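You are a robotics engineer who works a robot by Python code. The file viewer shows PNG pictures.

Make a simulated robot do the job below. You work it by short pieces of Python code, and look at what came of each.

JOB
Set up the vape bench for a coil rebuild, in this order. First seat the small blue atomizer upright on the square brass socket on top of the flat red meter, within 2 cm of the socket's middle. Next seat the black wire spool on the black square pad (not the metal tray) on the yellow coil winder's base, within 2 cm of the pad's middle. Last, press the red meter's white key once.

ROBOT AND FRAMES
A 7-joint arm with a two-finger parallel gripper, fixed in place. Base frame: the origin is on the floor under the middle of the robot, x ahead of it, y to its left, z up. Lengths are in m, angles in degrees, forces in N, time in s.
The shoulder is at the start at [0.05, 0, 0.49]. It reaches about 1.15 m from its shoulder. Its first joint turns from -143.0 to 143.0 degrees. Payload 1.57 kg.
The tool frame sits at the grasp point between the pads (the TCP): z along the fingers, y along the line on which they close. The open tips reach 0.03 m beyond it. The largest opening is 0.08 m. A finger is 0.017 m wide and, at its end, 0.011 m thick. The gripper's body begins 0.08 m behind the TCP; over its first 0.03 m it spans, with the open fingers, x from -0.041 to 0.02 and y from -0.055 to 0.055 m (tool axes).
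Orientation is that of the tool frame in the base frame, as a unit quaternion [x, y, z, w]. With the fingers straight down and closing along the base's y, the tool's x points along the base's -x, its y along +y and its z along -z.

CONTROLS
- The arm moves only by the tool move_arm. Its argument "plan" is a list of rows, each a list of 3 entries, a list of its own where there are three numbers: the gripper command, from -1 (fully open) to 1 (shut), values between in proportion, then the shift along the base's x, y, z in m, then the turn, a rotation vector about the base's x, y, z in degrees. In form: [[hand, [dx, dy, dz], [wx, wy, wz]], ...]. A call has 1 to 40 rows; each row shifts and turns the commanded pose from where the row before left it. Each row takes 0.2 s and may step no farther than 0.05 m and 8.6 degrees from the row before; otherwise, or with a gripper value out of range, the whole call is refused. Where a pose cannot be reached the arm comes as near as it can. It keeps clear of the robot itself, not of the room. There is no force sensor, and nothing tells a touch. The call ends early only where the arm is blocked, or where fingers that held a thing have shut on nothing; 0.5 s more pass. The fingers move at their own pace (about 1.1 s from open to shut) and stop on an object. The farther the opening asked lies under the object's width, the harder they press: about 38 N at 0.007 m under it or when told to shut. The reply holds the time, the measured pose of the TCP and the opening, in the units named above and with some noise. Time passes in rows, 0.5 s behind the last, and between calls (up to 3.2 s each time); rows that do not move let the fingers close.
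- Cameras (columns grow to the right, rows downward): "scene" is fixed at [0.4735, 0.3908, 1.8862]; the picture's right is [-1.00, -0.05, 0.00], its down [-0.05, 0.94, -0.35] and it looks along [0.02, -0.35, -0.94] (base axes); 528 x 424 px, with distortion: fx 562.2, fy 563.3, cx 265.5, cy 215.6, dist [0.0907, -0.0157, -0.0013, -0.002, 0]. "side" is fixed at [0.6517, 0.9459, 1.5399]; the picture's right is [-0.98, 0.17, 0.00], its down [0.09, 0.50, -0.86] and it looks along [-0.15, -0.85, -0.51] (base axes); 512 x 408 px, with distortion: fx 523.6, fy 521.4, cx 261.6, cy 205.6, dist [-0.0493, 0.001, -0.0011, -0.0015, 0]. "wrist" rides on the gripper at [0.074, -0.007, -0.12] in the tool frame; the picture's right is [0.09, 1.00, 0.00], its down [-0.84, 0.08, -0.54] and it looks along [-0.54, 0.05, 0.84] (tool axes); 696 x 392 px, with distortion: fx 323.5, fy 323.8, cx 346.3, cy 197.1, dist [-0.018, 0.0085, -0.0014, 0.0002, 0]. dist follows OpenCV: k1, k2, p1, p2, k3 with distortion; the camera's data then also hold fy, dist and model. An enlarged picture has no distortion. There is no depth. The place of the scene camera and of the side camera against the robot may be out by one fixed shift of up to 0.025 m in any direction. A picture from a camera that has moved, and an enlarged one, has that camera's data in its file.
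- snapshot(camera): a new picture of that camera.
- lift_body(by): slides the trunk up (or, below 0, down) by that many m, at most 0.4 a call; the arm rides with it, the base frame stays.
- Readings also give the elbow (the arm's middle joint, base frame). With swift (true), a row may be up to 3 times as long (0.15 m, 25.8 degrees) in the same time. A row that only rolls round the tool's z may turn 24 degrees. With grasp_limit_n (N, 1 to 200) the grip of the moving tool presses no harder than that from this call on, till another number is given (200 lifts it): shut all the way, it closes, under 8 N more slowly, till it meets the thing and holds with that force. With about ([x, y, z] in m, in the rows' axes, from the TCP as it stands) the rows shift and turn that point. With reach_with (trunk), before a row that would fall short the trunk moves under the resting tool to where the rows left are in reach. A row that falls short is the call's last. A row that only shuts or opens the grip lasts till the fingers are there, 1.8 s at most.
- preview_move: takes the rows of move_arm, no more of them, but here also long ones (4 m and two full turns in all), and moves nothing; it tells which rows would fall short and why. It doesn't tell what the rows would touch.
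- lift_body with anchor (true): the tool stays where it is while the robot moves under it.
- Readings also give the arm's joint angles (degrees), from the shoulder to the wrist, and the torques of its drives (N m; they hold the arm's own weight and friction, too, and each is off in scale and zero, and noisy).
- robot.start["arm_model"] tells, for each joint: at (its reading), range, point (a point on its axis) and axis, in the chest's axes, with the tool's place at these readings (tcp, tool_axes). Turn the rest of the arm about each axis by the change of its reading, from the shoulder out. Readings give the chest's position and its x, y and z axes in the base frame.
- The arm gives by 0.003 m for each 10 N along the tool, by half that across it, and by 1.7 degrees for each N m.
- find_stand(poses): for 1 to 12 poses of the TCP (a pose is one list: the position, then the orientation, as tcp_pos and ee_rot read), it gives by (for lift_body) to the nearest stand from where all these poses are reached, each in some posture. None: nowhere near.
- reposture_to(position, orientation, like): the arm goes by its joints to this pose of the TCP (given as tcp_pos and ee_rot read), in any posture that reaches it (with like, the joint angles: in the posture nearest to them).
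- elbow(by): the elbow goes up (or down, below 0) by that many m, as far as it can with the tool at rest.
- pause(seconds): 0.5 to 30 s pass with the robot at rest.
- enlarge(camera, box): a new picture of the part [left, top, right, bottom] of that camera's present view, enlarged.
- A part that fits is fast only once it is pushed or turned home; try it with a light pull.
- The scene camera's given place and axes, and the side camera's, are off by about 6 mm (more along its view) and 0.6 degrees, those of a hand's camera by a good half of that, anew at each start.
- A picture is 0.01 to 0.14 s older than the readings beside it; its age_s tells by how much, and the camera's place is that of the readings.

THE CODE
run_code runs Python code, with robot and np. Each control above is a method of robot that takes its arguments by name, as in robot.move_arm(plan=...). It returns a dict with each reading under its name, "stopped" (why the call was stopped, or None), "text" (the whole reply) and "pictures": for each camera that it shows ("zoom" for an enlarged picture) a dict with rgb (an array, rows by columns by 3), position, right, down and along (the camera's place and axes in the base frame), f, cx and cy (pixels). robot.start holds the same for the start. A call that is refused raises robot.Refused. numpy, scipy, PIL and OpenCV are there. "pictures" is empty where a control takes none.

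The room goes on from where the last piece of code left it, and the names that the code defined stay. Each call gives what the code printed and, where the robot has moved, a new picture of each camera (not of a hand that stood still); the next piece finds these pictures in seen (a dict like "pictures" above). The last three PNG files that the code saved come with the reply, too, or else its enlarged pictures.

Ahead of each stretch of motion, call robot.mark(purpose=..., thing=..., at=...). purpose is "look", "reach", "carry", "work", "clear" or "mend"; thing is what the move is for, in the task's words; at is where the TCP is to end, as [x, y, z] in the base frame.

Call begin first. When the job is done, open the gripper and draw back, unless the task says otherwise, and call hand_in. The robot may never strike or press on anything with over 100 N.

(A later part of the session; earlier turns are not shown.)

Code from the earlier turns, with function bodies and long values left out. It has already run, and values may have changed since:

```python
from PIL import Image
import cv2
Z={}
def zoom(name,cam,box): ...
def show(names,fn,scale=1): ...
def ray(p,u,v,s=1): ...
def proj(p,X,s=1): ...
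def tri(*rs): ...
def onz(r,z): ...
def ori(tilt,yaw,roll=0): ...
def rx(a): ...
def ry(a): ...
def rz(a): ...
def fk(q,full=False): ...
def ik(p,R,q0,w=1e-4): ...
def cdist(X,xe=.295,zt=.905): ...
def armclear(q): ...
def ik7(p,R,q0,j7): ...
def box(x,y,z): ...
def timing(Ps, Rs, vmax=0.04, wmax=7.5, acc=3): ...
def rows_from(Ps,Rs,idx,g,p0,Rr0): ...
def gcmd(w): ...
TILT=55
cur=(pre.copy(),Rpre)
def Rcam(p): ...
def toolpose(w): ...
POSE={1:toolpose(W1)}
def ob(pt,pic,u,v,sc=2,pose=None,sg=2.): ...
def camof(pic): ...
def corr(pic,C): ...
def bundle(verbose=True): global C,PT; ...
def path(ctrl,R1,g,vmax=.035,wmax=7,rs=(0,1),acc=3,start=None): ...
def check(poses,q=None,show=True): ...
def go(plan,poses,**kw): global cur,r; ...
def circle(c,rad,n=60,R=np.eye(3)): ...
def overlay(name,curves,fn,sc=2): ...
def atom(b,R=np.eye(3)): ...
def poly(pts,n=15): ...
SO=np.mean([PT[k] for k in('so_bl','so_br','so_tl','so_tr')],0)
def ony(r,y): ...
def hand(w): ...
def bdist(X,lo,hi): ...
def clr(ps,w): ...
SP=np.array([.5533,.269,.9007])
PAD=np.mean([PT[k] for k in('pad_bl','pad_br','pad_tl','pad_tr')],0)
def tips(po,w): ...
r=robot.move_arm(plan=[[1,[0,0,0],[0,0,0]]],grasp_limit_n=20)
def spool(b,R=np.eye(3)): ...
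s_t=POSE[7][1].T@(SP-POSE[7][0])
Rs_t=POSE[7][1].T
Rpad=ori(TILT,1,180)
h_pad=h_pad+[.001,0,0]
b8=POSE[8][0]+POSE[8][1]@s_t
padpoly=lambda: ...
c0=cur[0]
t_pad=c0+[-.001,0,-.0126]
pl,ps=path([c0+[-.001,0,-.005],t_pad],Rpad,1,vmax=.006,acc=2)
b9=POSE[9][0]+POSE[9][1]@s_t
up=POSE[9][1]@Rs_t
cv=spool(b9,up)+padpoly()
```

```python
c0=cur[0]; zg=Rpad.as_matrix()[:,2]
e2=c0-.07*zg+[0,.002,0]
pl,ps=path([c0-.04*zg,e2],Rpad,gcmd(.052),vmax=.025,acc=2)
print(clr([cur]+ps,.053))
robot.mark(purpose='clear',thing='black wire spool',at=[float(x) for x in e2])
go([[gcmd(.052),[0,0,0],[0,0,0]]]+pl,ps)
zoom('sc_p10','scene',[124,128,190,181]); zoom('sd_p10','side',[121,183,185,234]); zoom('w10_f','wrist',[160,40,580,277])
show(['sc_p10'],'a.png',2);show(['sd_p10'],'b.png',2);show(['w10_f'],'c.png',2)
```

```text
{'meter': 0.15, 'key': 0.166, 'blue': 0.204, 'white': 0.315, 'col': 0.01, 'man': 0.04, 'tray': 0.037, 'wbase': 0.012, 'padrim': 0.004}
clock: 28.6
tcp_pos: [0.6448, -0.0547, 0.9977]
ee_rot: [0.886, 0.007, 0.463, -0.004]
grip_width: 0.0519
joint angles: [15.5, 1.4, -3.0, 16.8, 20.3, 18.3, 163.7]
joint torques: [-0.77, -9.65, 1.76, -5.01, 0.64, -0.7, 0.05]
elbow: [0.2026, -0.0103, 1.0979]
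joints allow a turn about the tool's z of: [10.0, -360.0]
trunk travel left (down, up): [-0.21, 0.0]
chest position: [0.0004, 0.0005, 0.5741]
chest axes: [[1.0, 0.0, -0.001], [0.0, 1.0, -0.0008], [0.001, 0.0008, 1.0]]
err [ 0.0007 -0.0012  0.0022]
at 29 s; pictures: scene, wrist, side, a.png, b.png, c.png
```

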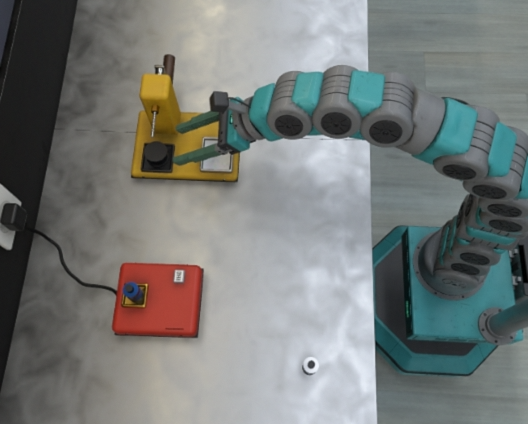

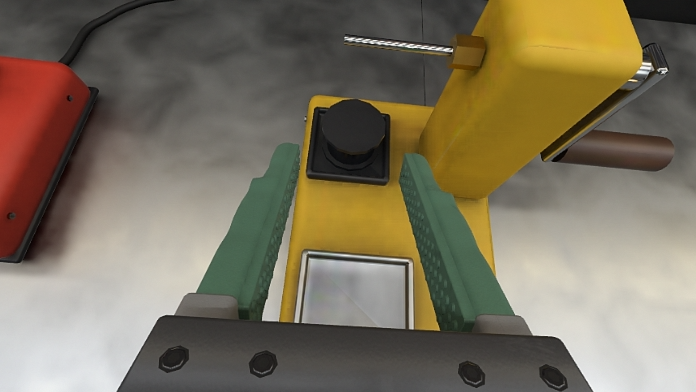

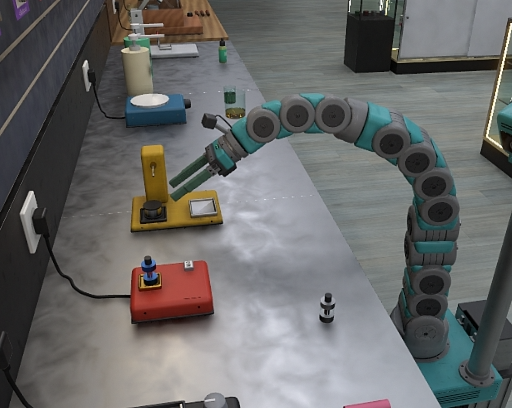

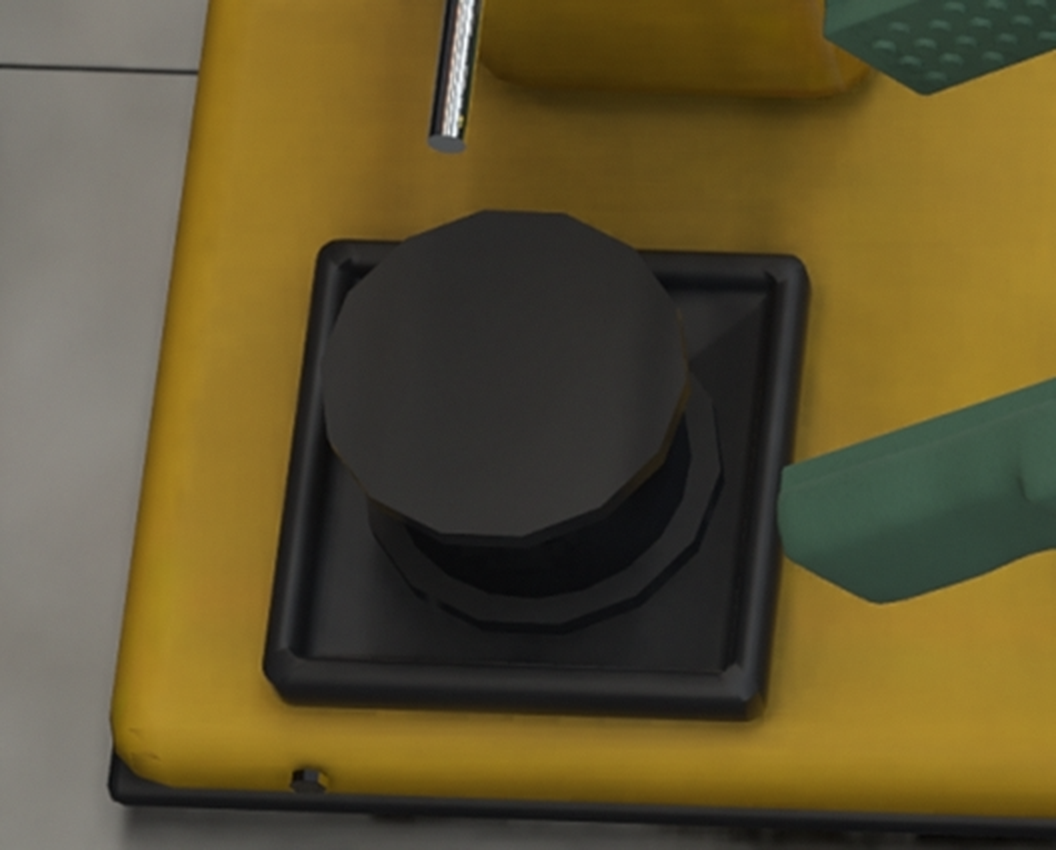

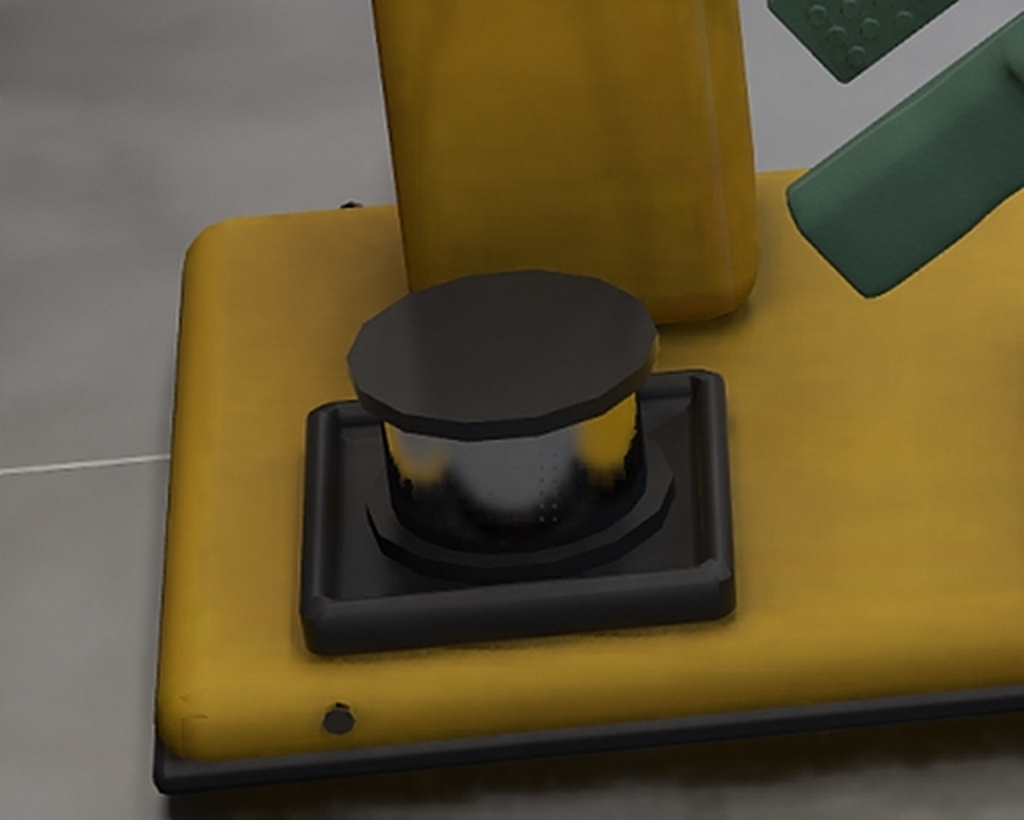

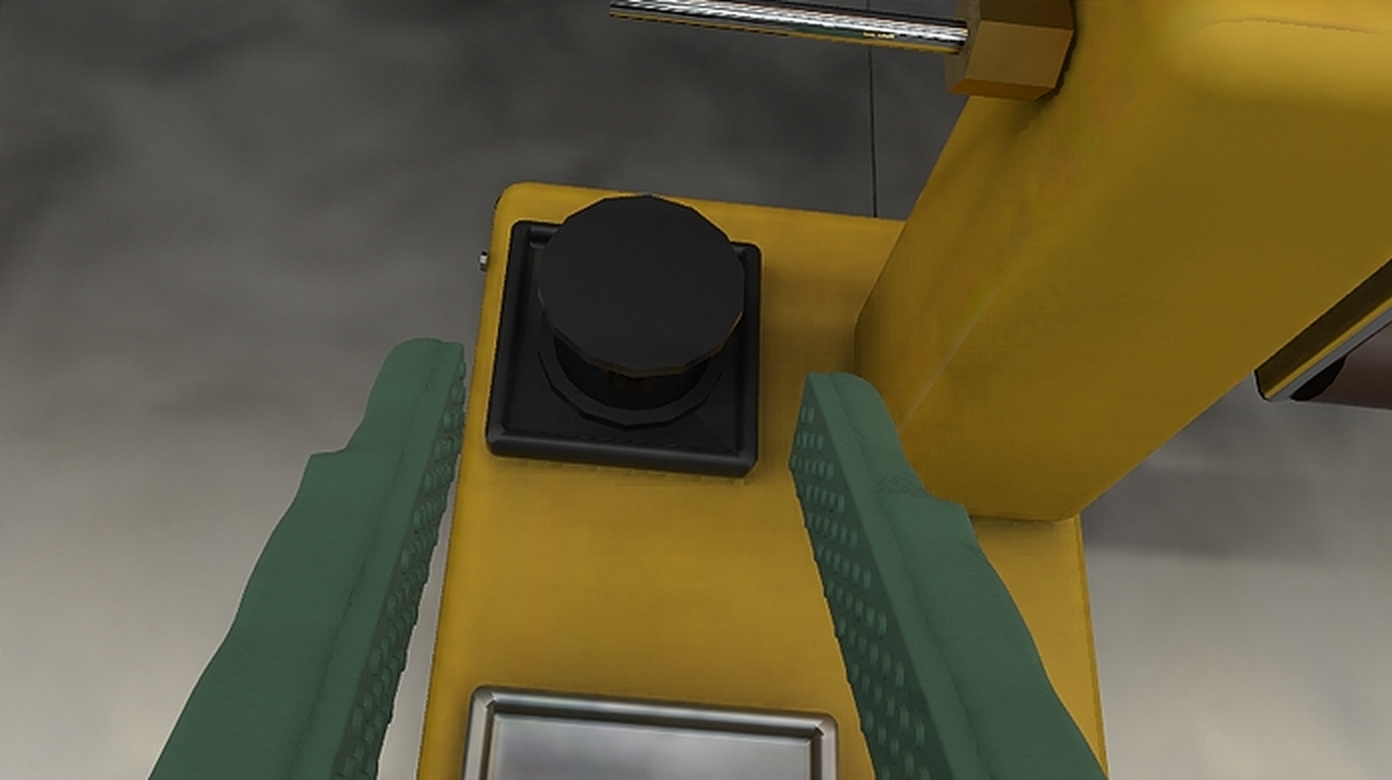

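```python
zoom('sd_k0','side',[166,244,211,280]); zoom('sc_k0','scene',[155,254,205,294])
KEY=np.array([.6509,.1749,.9487]); Rk=ori(45,25,180); tip_t=np.array([-.0083,0,.030])
h_k=KEY+[0,0,.008]-Rk.apply(tip_t)-np.array([.0008,-.0008,.002])
c0=cur[0]
pl,ps=path([c0+[-.02,.04,.006],h_k+[-.006,-.07,.03],h_k+[0,-.004,.02],h_k],Rk,1,vmax=.034,rs=(.05,.9))
q=check(ps); print(clr(ps[:4],.052),clr(ps[3:],0.)); pv=robot.preview_move(plan=pl)['text']; print(pv)
if pv.startswith('every'):
    robot.mark(purpose='reach',thing="red meter's white key",at=[float(x) for x in h_k])
    go(pl,ps)
    zoom('sd_k1','side',[166,244,211,280]); zoom('sc_k1','scene',[155,254,205,294]); zoom('w11_f','wrist',[250,120,450,233])
    POSE[11]=toolpose(Z['w11_f']); print('tip',POSE[11][0]+POSE[11][1]@tip_t)
    keypoly=lambda dz=0:[poly([KEY+[a*.009,b*.0105,dz] for a,b in[(1,1),(1,-1),(-1,-1),(-1,1)]])]
    cv=keypoly()+tips(11,0)
    overlay('sc_k1',cv,'a.png');overlay('sd_k1',cv,'b.png');overlay('w11_f',cv,'c.png')
```

```text
[ 0.6409 -0.0466  0.9965] [ 15.   1.  -3.  17.  20.  18. 164.] 0.0 arm 0.18 low 0.972
[ 0.635  -0.0292  0.9988] [ 14.   1.  -4.  17.  21.  18. 166.] 0.0 arm 0.183 low 0.974
[ 0.6298 -0.0006  1.0019] [ 12.   1.  -4.  17.  21.  19. 166.] 0.0 arm 0.188 low 0.977
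[0.628  0.032  1.0046] [ 10.   1.  -4.  16.  22.  21. 165.] 0.0 arm 0.196 low 0.979
[0.6287 0.0644 1.0063] [  8.   2.  -4.  14.  22.  23. 163.] 0.0 arm 0.201 low 0.979
[0.6308 0.0971 1.0066] [  6.   3.  -4.  12.  23.  25. 162.] 0.0 arm 0.184 low 0.979
[0.6332 0.1294 1.0045] [  4.   4.  -4.  11.  24.  26. 162.] 0.0 arm 0.169 low 0.977
[0.6352 0.1555 0.9975] [  2.   5.  -5.  11.  24.  26. 164.] 0.0 arm 0.164 low 0.97
[0.6361 0.1674 0.9869] [  1.   5.  -5.  12.  25.  25. 164.] 0.0 arm 0.167 low 0.959
[0.6362 0.1692 0.9818] [  1.   4.  -5.  12.  25.  25. 164.] 0.0 arm 0.168 low 0.954
{'meter': 0.088, 'key': 0.098, 'blue': 0.137, 'white': 0.249, 'col': 0.027, 'man': 0.042, 'tray': 0.048, 'wbase': 0.053, 'padrim': 0.052} {'meter': 0.014, 'key': 0.006, 'blue': 0.05, 'white': 0.156, 'col': 0.121, 'man': 0.084, 'tray': 0.073, 'wbase': 0.074, 'padrim': 0.082}
every row is in reach
clock: 31.0
tcp_pos: [0.6374, 0.1694, 0.984]
ee_rot: [0.903, 0.198, 0.373, -0.083]
grip_width: 0.0003
joint angles: [4.2, 4.5, -6.7, 11.6, 28.3, 25.3, 163.4]
joint torques: [-0.67, -12.78, 3.32, -5.09, 0.67, -0.68, 0.08]
elbow: [0.2447, 0.0562, 1.0908]
joints allow a turn about the tool's z of: [10.0, -350.0]
trunk travel left (down, up): [-0.21, 0.0]
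chest position: [0.0006, 0.0008, 0.5741]
chest axes: [[1.0, 0.0, -0.0012], [0.0, 1.0, -0.0014], [0.0012, 0.0014, 1.0]]
err [0.0012 0.0002 0.0022]
tip [0.6523 0.1756 0.957 ]
at 31 s; pictures: scene, wrist, side, a.png, b.png, c.png
```

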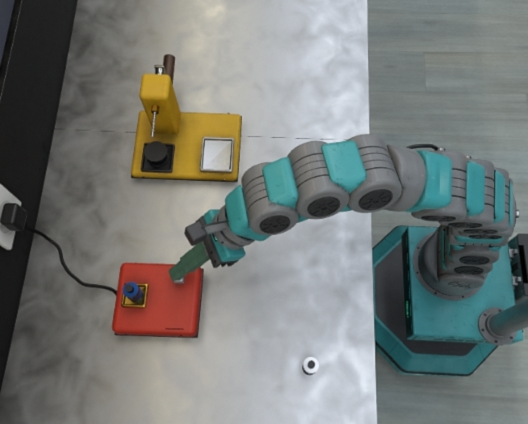

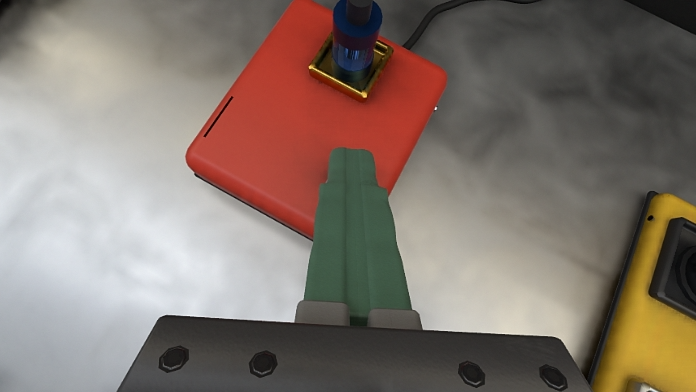

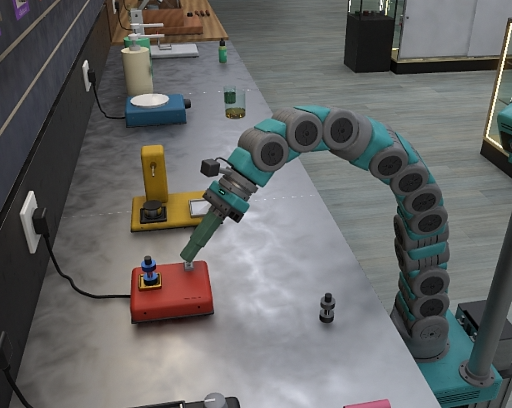

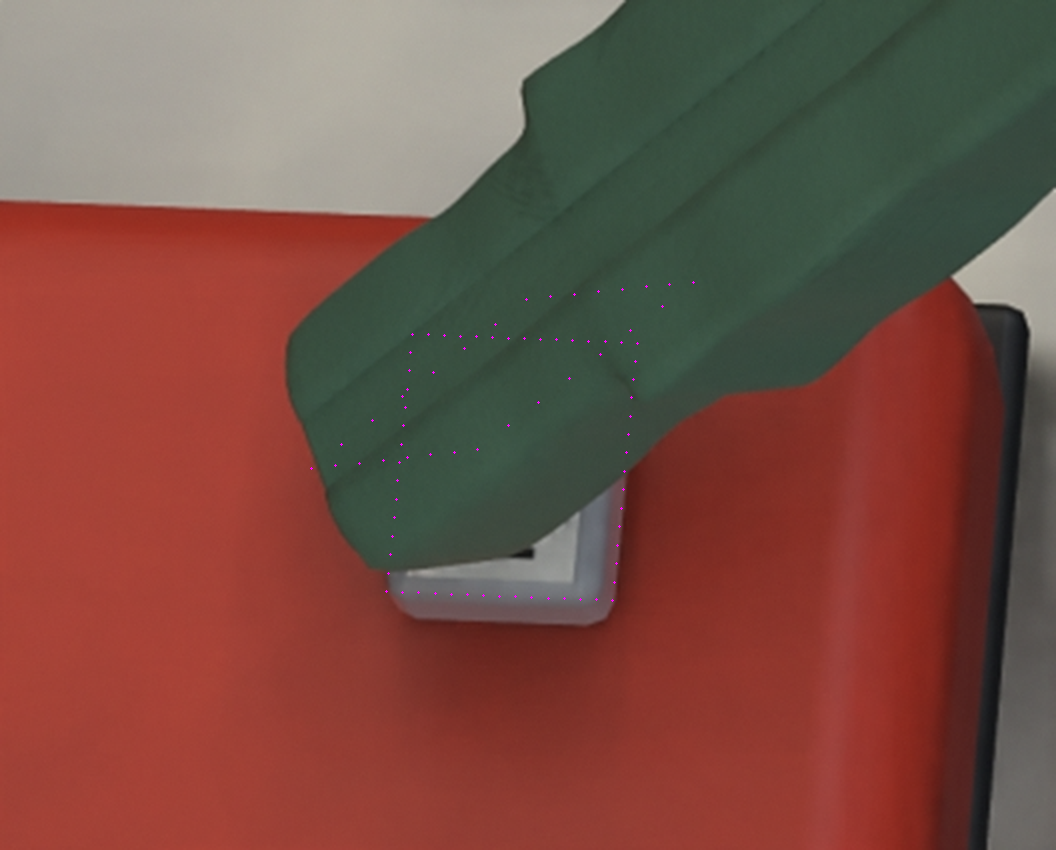

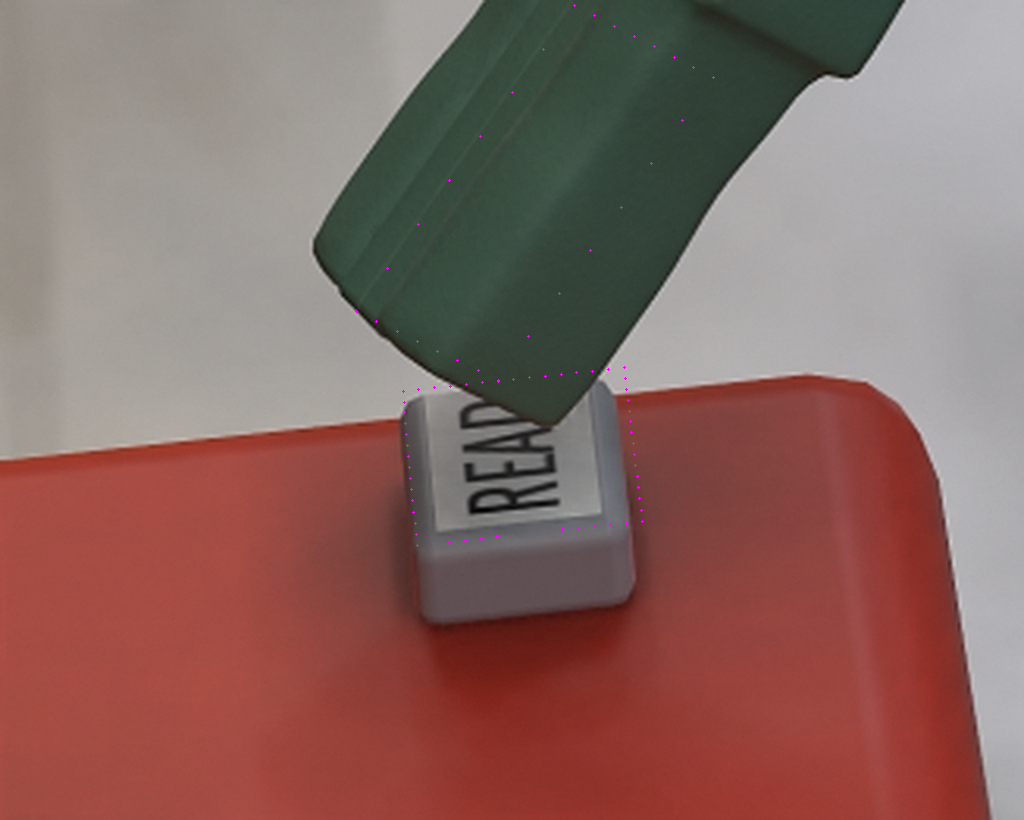

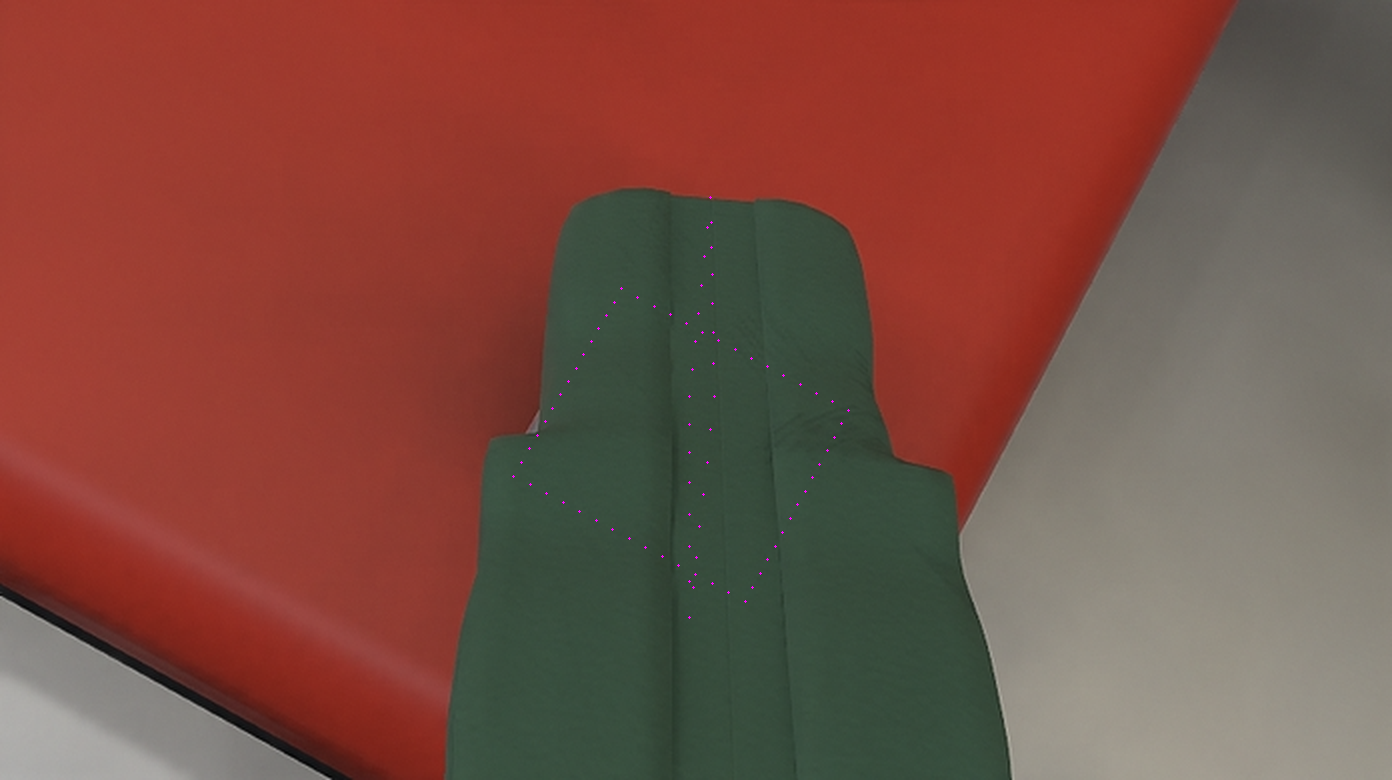

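```python
c0=cur[0]; t_k=c0+[0,0,-.013]
pl,ps=path([t_k],Rk,1,vmax=.006,acc=2)
robot.mark(purpose='work',thing="red meter's white key",at=[float(x) for x in t_k])
go(pl,ps)
zoom('sd_k2','side',[166,244,211,280]); zoom('sc_k2','scene',[155,254,205,294]); zoom('w12_f','wrist',[250,120,450,233])
POSE[12]=toolpose(Z['w12_f']); print('tip',POSE[12][0]+POSE[12][1]@tip_t)
print(proj(corr('sd_k2',C),[KEY,KEY-[0,0,.001]],2))
show(['sc_k2'],'a.png',2);show(['sd_k2'],'b.png',2)
```

```text
clock: 32.0
tcp_pos: [0.6369, 0.1684, 0.9707]
ee_rot: [0.902, 0.197, 0.374, -0.083]
grip_width: 0.0003
joint angles: [3.5, 4.0, -6.6, 12.9, 28.7, 24.2, 161.9]
joint torques: [-0.35, -7.18, 2.46, 0.26, 0.6, 1.63, 0.05]
elbow: [0.2421, 0.058, 1.0873]
joints allow a turn about the tool's z of: [10.0, -350.0]
trunk travel left (down, up): [-0.21, 0.0]
chest position: [0.0005, 0.0008, 0.5741]
chest axes: [[1.0, 0.0, -0.001], [0.0, 1.0, -0.0014], [0.001, 0.0014, 1.0]]
err [ 0.0007 -0.0008  0.0019]
tip [0.6511 0.1739 0.9438]
[[521.2857 455.233 ]
 [522.1365 465.1634]]
at 32 s; pictures: scene, wrist, side, a.png, b.png
```

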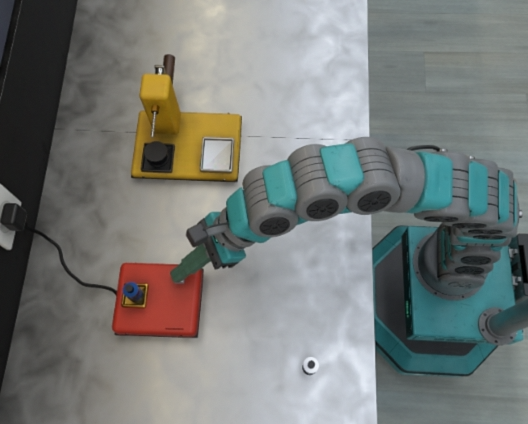

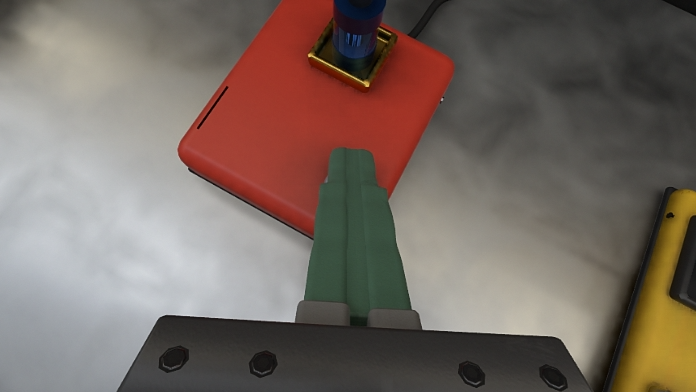

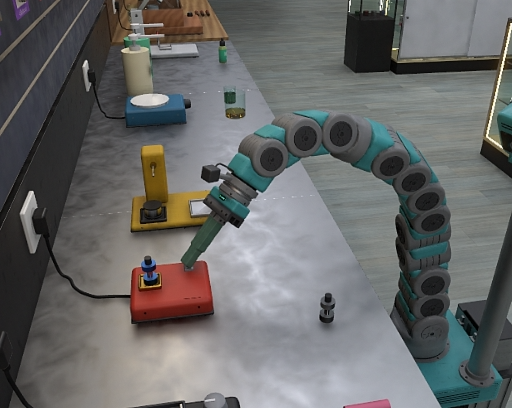

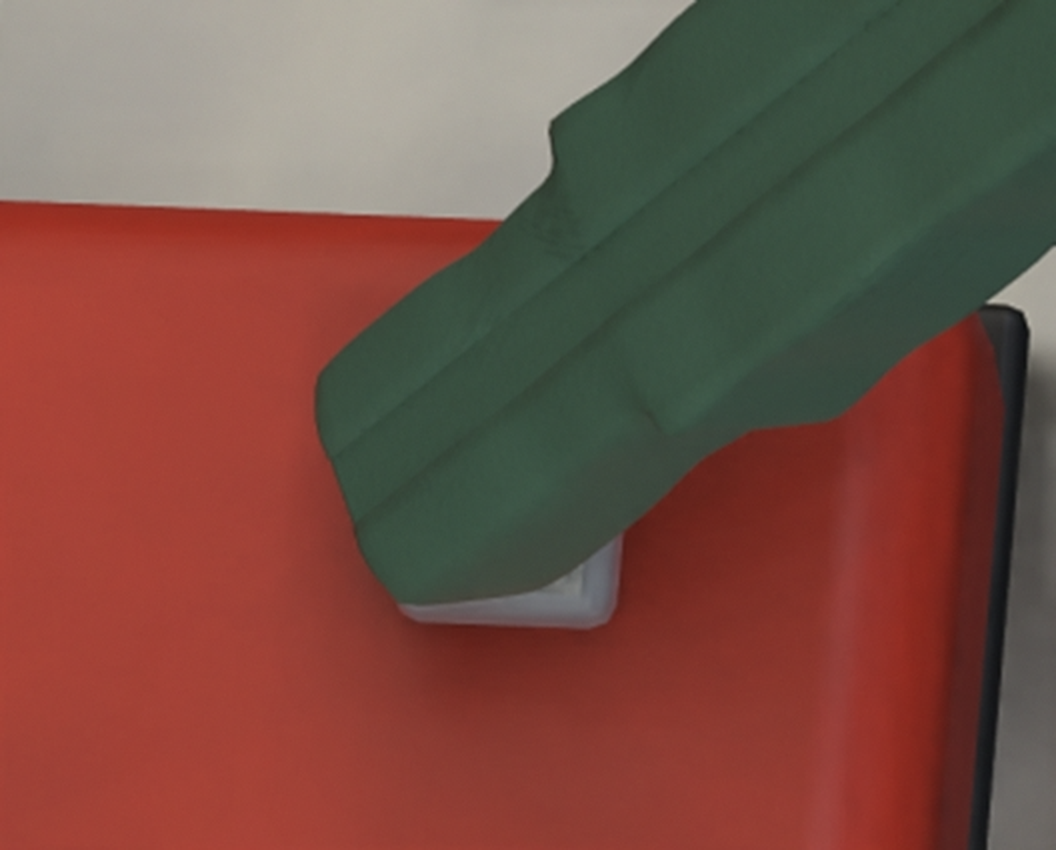

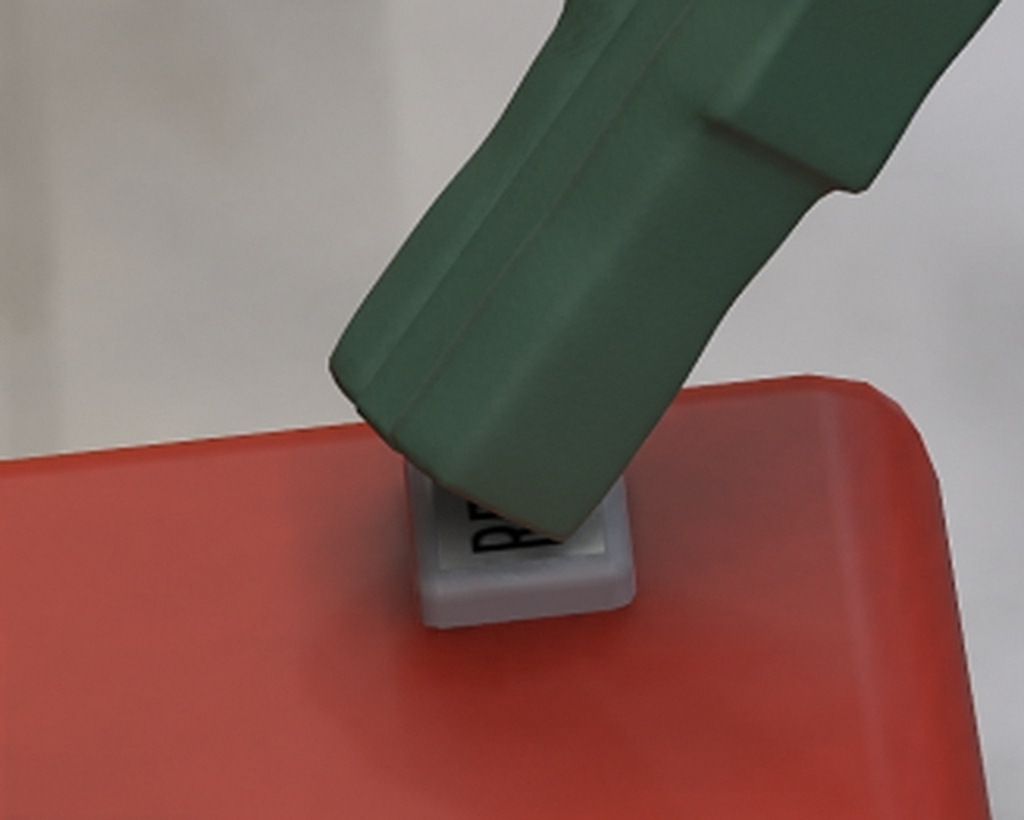

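```python
def crop(n,b,k=8): return np.array(Image.fromarray(Z[n]['rgb'].astype(np.uint8)).crop(b).resize(((b[2]-b[0])*k,(b[3]-b[1])*k),Image.BICUBIC))
b=(200,230,325,325)
Image.fromarray(np.clip(np.hstack([crop('sd_k1',b,6),crop('sd_k2',b,6)])*1.6,0,255).astype(np.uint8)).save('a.png')
A=cv2.cvtColor(crop('sd_k1',(228,246,262,262)),cv2.COLOR_RGB2GRAY); B=cv2.cvtColor(crop('sd_k2',(220,246,275,300)),cv2.COLOR_RGB2GRAY)
m=cv2.matchTemplate(B,A,cv2.TM_CCOEFF_NORMED); _,mx,_,loc=cv2.minMaxLoc(m); print(mx,loc,'travel mm',loc[1]/8*2/9.93)
q=np.array(r['joint angles']); J=[]
for i,n in [(1,3),(3,4),(5,3)]:
    d=np.zeros(7); d[i]=.01; a=fk(q+d); b_=fk(q); J.append(((a[0]+a[1]@tip_t)-(b_[0]+b_[1]@tip_t))[2]/np.radians(.01)/n)
print(np.array([5.6,5.35,2.31])/np.array(J))
```

```text
0.9488040208816528 (78, 153) travel mm 3.851963746223565
[ -9.6153 -11.4654 -10.2512]
at 32 s; pictures: a.png
```

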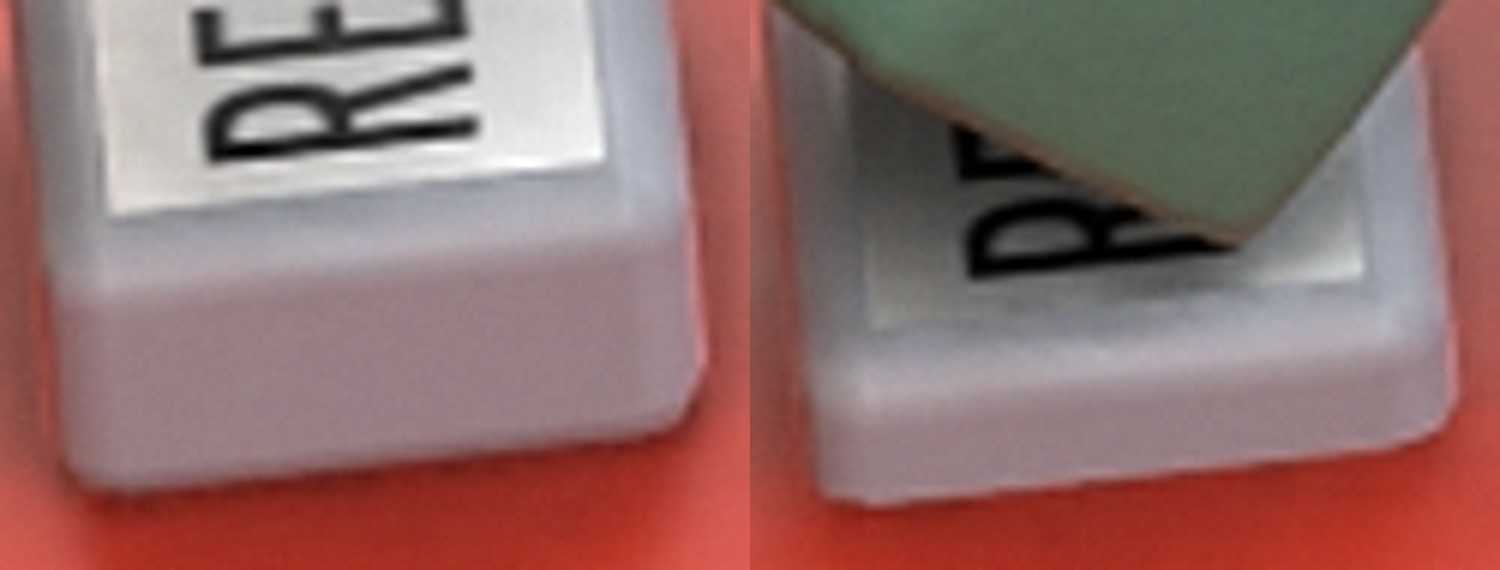

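```python
t_k=cur[0]+[0,0,-.0012]
robot.mark(purpose='work',thing="red meter's white key",at=[float(x) for x in t_k])
go([[1,[0,0,-.0012],[0,0,0]]],[(t_k,Rk)])
zoom('sd_k3','side',[166,244,211,280])
B=cv2.cvtColor(crop('sd_k3',(220,246,275,300)),cv2.COLOR_RGB2GRAY)
m=cv2.matchTemplate(B,A,cv2.TM_CCOEFF_NORMED); _,mx,_,loc=cv2.minMaxLoc(m); print(mx,loc,'travel mm',loc[1]/8*2/9.93)
show(['sd_k3'],'b.png',2)
```

```text
clock: 32.4
tcp_pos: [0.6375, 0.1684, 0.9709]
ee_rot: [0.902, 0.199, 0.374, -0.083]
grip_width: 0.0003
joint angles: [3.4, 4.0, -6.6, 13.0, 28.7, 24.1, 161.8]
joint torques: [-1.02, -2.88, 1.81, 4.36, 0.42, 3.91, -0.01]
elbow: [0.2421, 0.058, 1.0873]
joints allow a turn about the tool's z of: [10.0, -350.0]
trunk travel left (down, up): [-0.21, 0.0]
chest position: [0.0004, 0.0008, 0.5742]
chest axes: [[1.0, 0.0, -0.0009], [0.0, 1.0, -0.0014], [0.0009, 0.0014, 1.0]]
err [ 0.0013 -0.0008  0.0033]
0.9534841179847717 (80, 187) travel mm 4.707955689828801
at 32 s; pictures: scene, wrist, side, b.png
```

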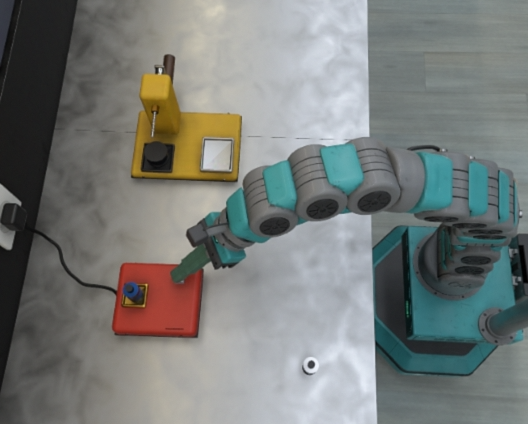

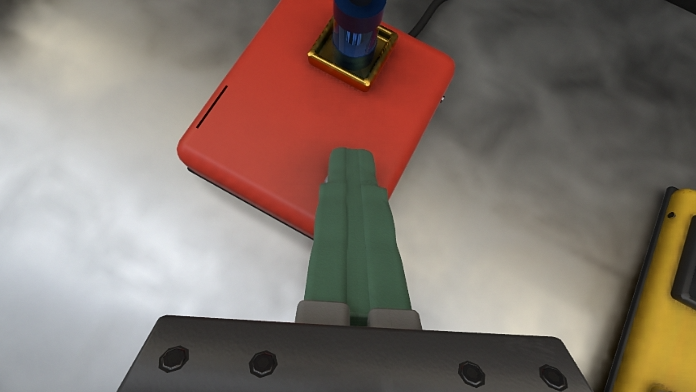

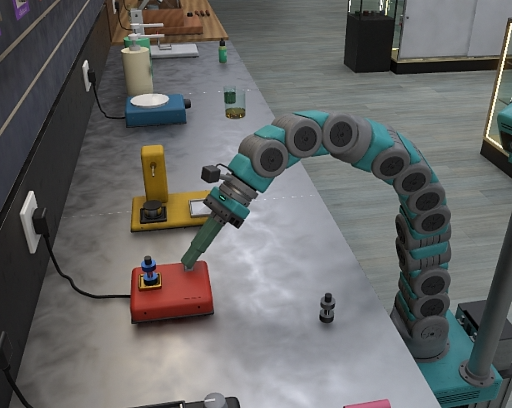

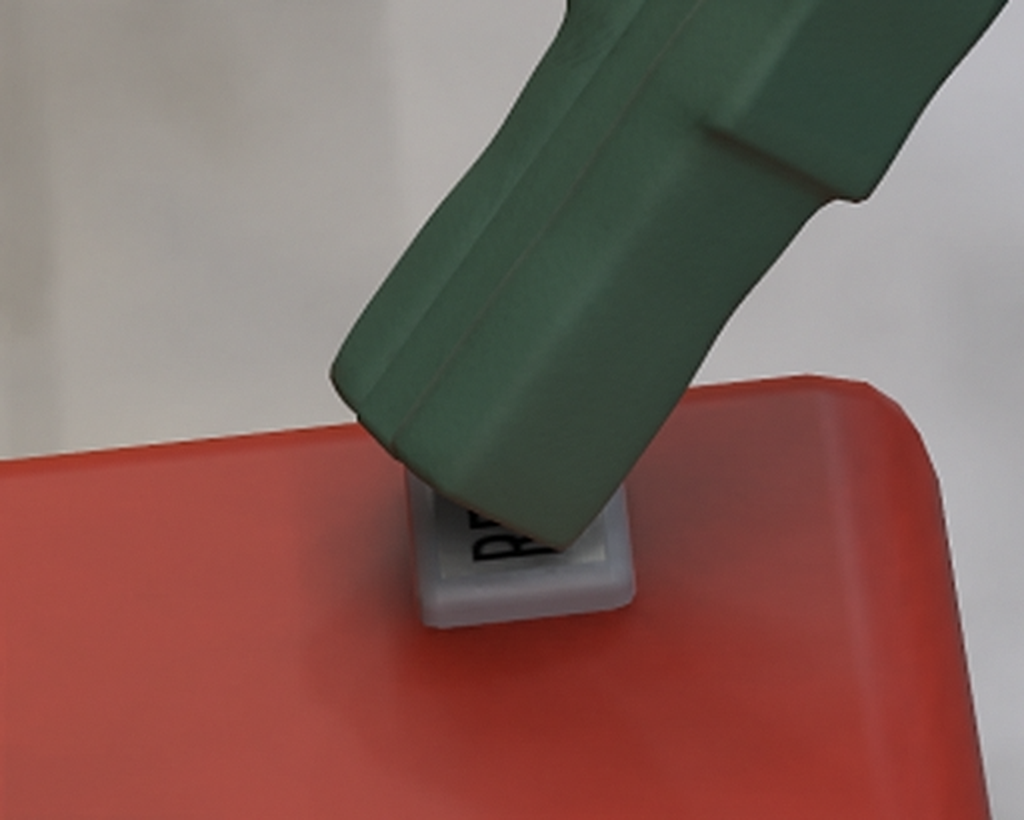

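```python
c0=cur[0]; e3=np.array([.52,.115,1.045]); Re=ori(48,25,180)
pl,ps=path([c0+[0,0,.035],c0+[-.04,-.018,.062],e3],Re,lambda t:1 if t<.35 else -1,vmax=.03,rs=(.15,1))
q=check(ps); pv=robot.preview_move(plan=pl)['text']; print(pv)
if pv.startswith('every'):
    robot.mark(purpose='clear',thing="red meter's white key",at=[float(x) for x in e3])
    go(pl,ps)
    zoom('sc_me2','scene',[105,255,215,343]); zoom('sd_me2','side',[120,250,220,330])
    zoom('sc_wi2','scene',[90,50,260,186]); zoom('sd_wi2','side',[115,140,235,236])
    show(['sc_me2','sd_me2'],'a.png');show(['sc_wi2','sd_wi2'],'b.png')
    a=tri(ray(corr('sc_so5',C),393,447,2),ray(corr('sd_so5',C),442,235,2))[0]; b=tri(ray(corr('sc_p10',C),505,373,2),ray(corr('sd_p10',C),502,347,2))[0]
    print('atomizer top',a,'offset',(a-SO)[:2],'spool top',b,'offset',(b-PAD)[:2])
```

```text
[0.6358 0.169  0.9736] [  3.   4.  -7.  13.  28.  24. 162.] 0.0 arm 0.172 low 0.946
[0.6315 0.1671 0.9874] [  4.   4.  -6.  12.  28.  25. 163.] 0.0 arm 0.171 low 0.96
[0.6178 0.1608 1.005 ] [  4.   4.  -6.  11.  28.  26. 164.] 0.0 arm 0.178 low 0.977
[0.598  0.1517 1.0189] [  4.   3.  -5.  12.  28.  27. 163.] 0.0 arm 0.195 low 0.992
[0.5765 0.1417 1.029 ] [  5.   2.  -5.  13.  28.  27. 161.] 0.0 arm 0.215 low 1.002
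[0.5542 0.1312 1.0366] [  5.   0.  -4.  14.  28.  27. 160.] 0.0 arm 0.235 low 1.01
[0.5352 0.1222 1.0417] [  5.  -1.  -3.  14.  27.  27. 159.] 0.0 arm 0.241 low 1.015
[0.5238 0.1168 1.0442] [  5.  -1.  -3.  15.  27.  27. 158.] 0.0 arm 0.243 low 1.017
[0.52  0.115 1.045] [  5.  -1.  -3.  15.  27.  27. 158.] 0.0 arm 0.244 low 1.018
every row is in reach
clock: 35.2
tcp_pos: [0.5205, 0.115, 1.0471]
ee_rot: [0.892, 0.196, 0.397, -0.087]
grip_width: 0.0798
joint angles: [5.4, -1.2, -3.0, 14.8, 27.0, 26.7, 158.0]
joint torques: [-0.9, -7.01, 2.12, -4.68, 0.87, -0.58, 0.07]
elbow: [0.1278, 0.0213, 1.1275]
joints allow a turn about the tool's z of: [20.0, -360.0]
trunk travel left (down, up): [-0.21, 0.0]
chest position: [-0.0001, 0.0021, 0.5744]
chest axes: [[1.0, 0.0, -0.0004], [0.0, 1.0, -0.0012], [0.0004, 0.0012, 1.0]]
err [0.0005 0.     0.0021]
atomizer top [0.7202 0.2087 0.9965] offset [-0.0011 -0.001 ] spool top [ 0.716  -0.0554  0.9492] offset [-0.0003 -0.0011]
at 35 s; pictures: scene, wrist, side, a.png, b.png
```

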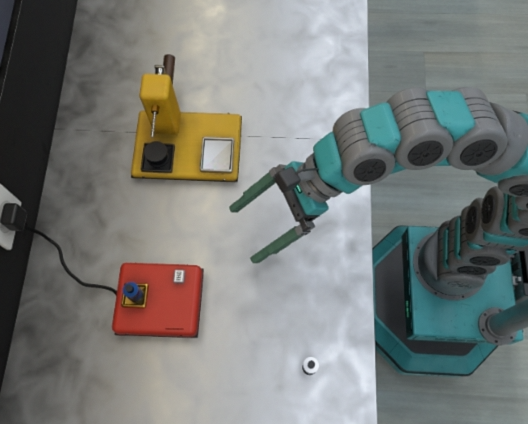

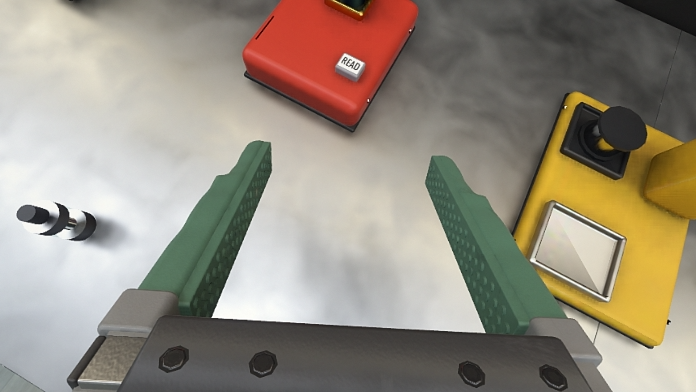

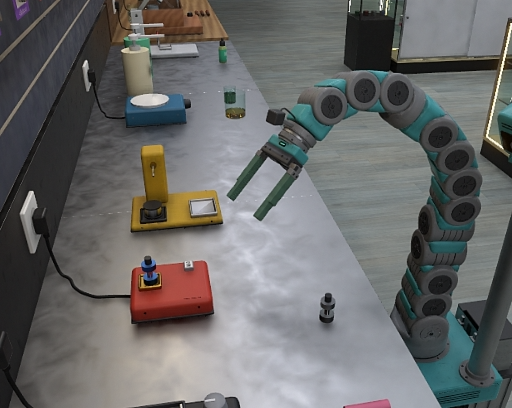

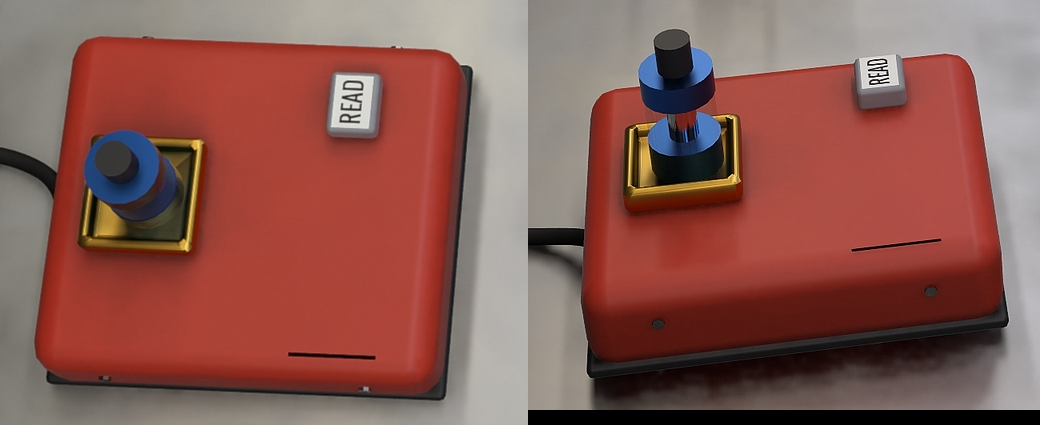

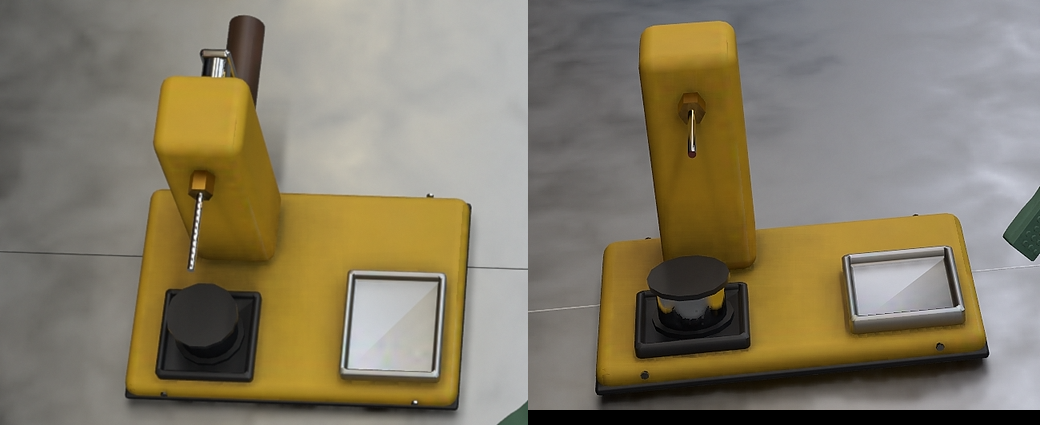

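Request:
hand_in()

```text
Handed in.
```

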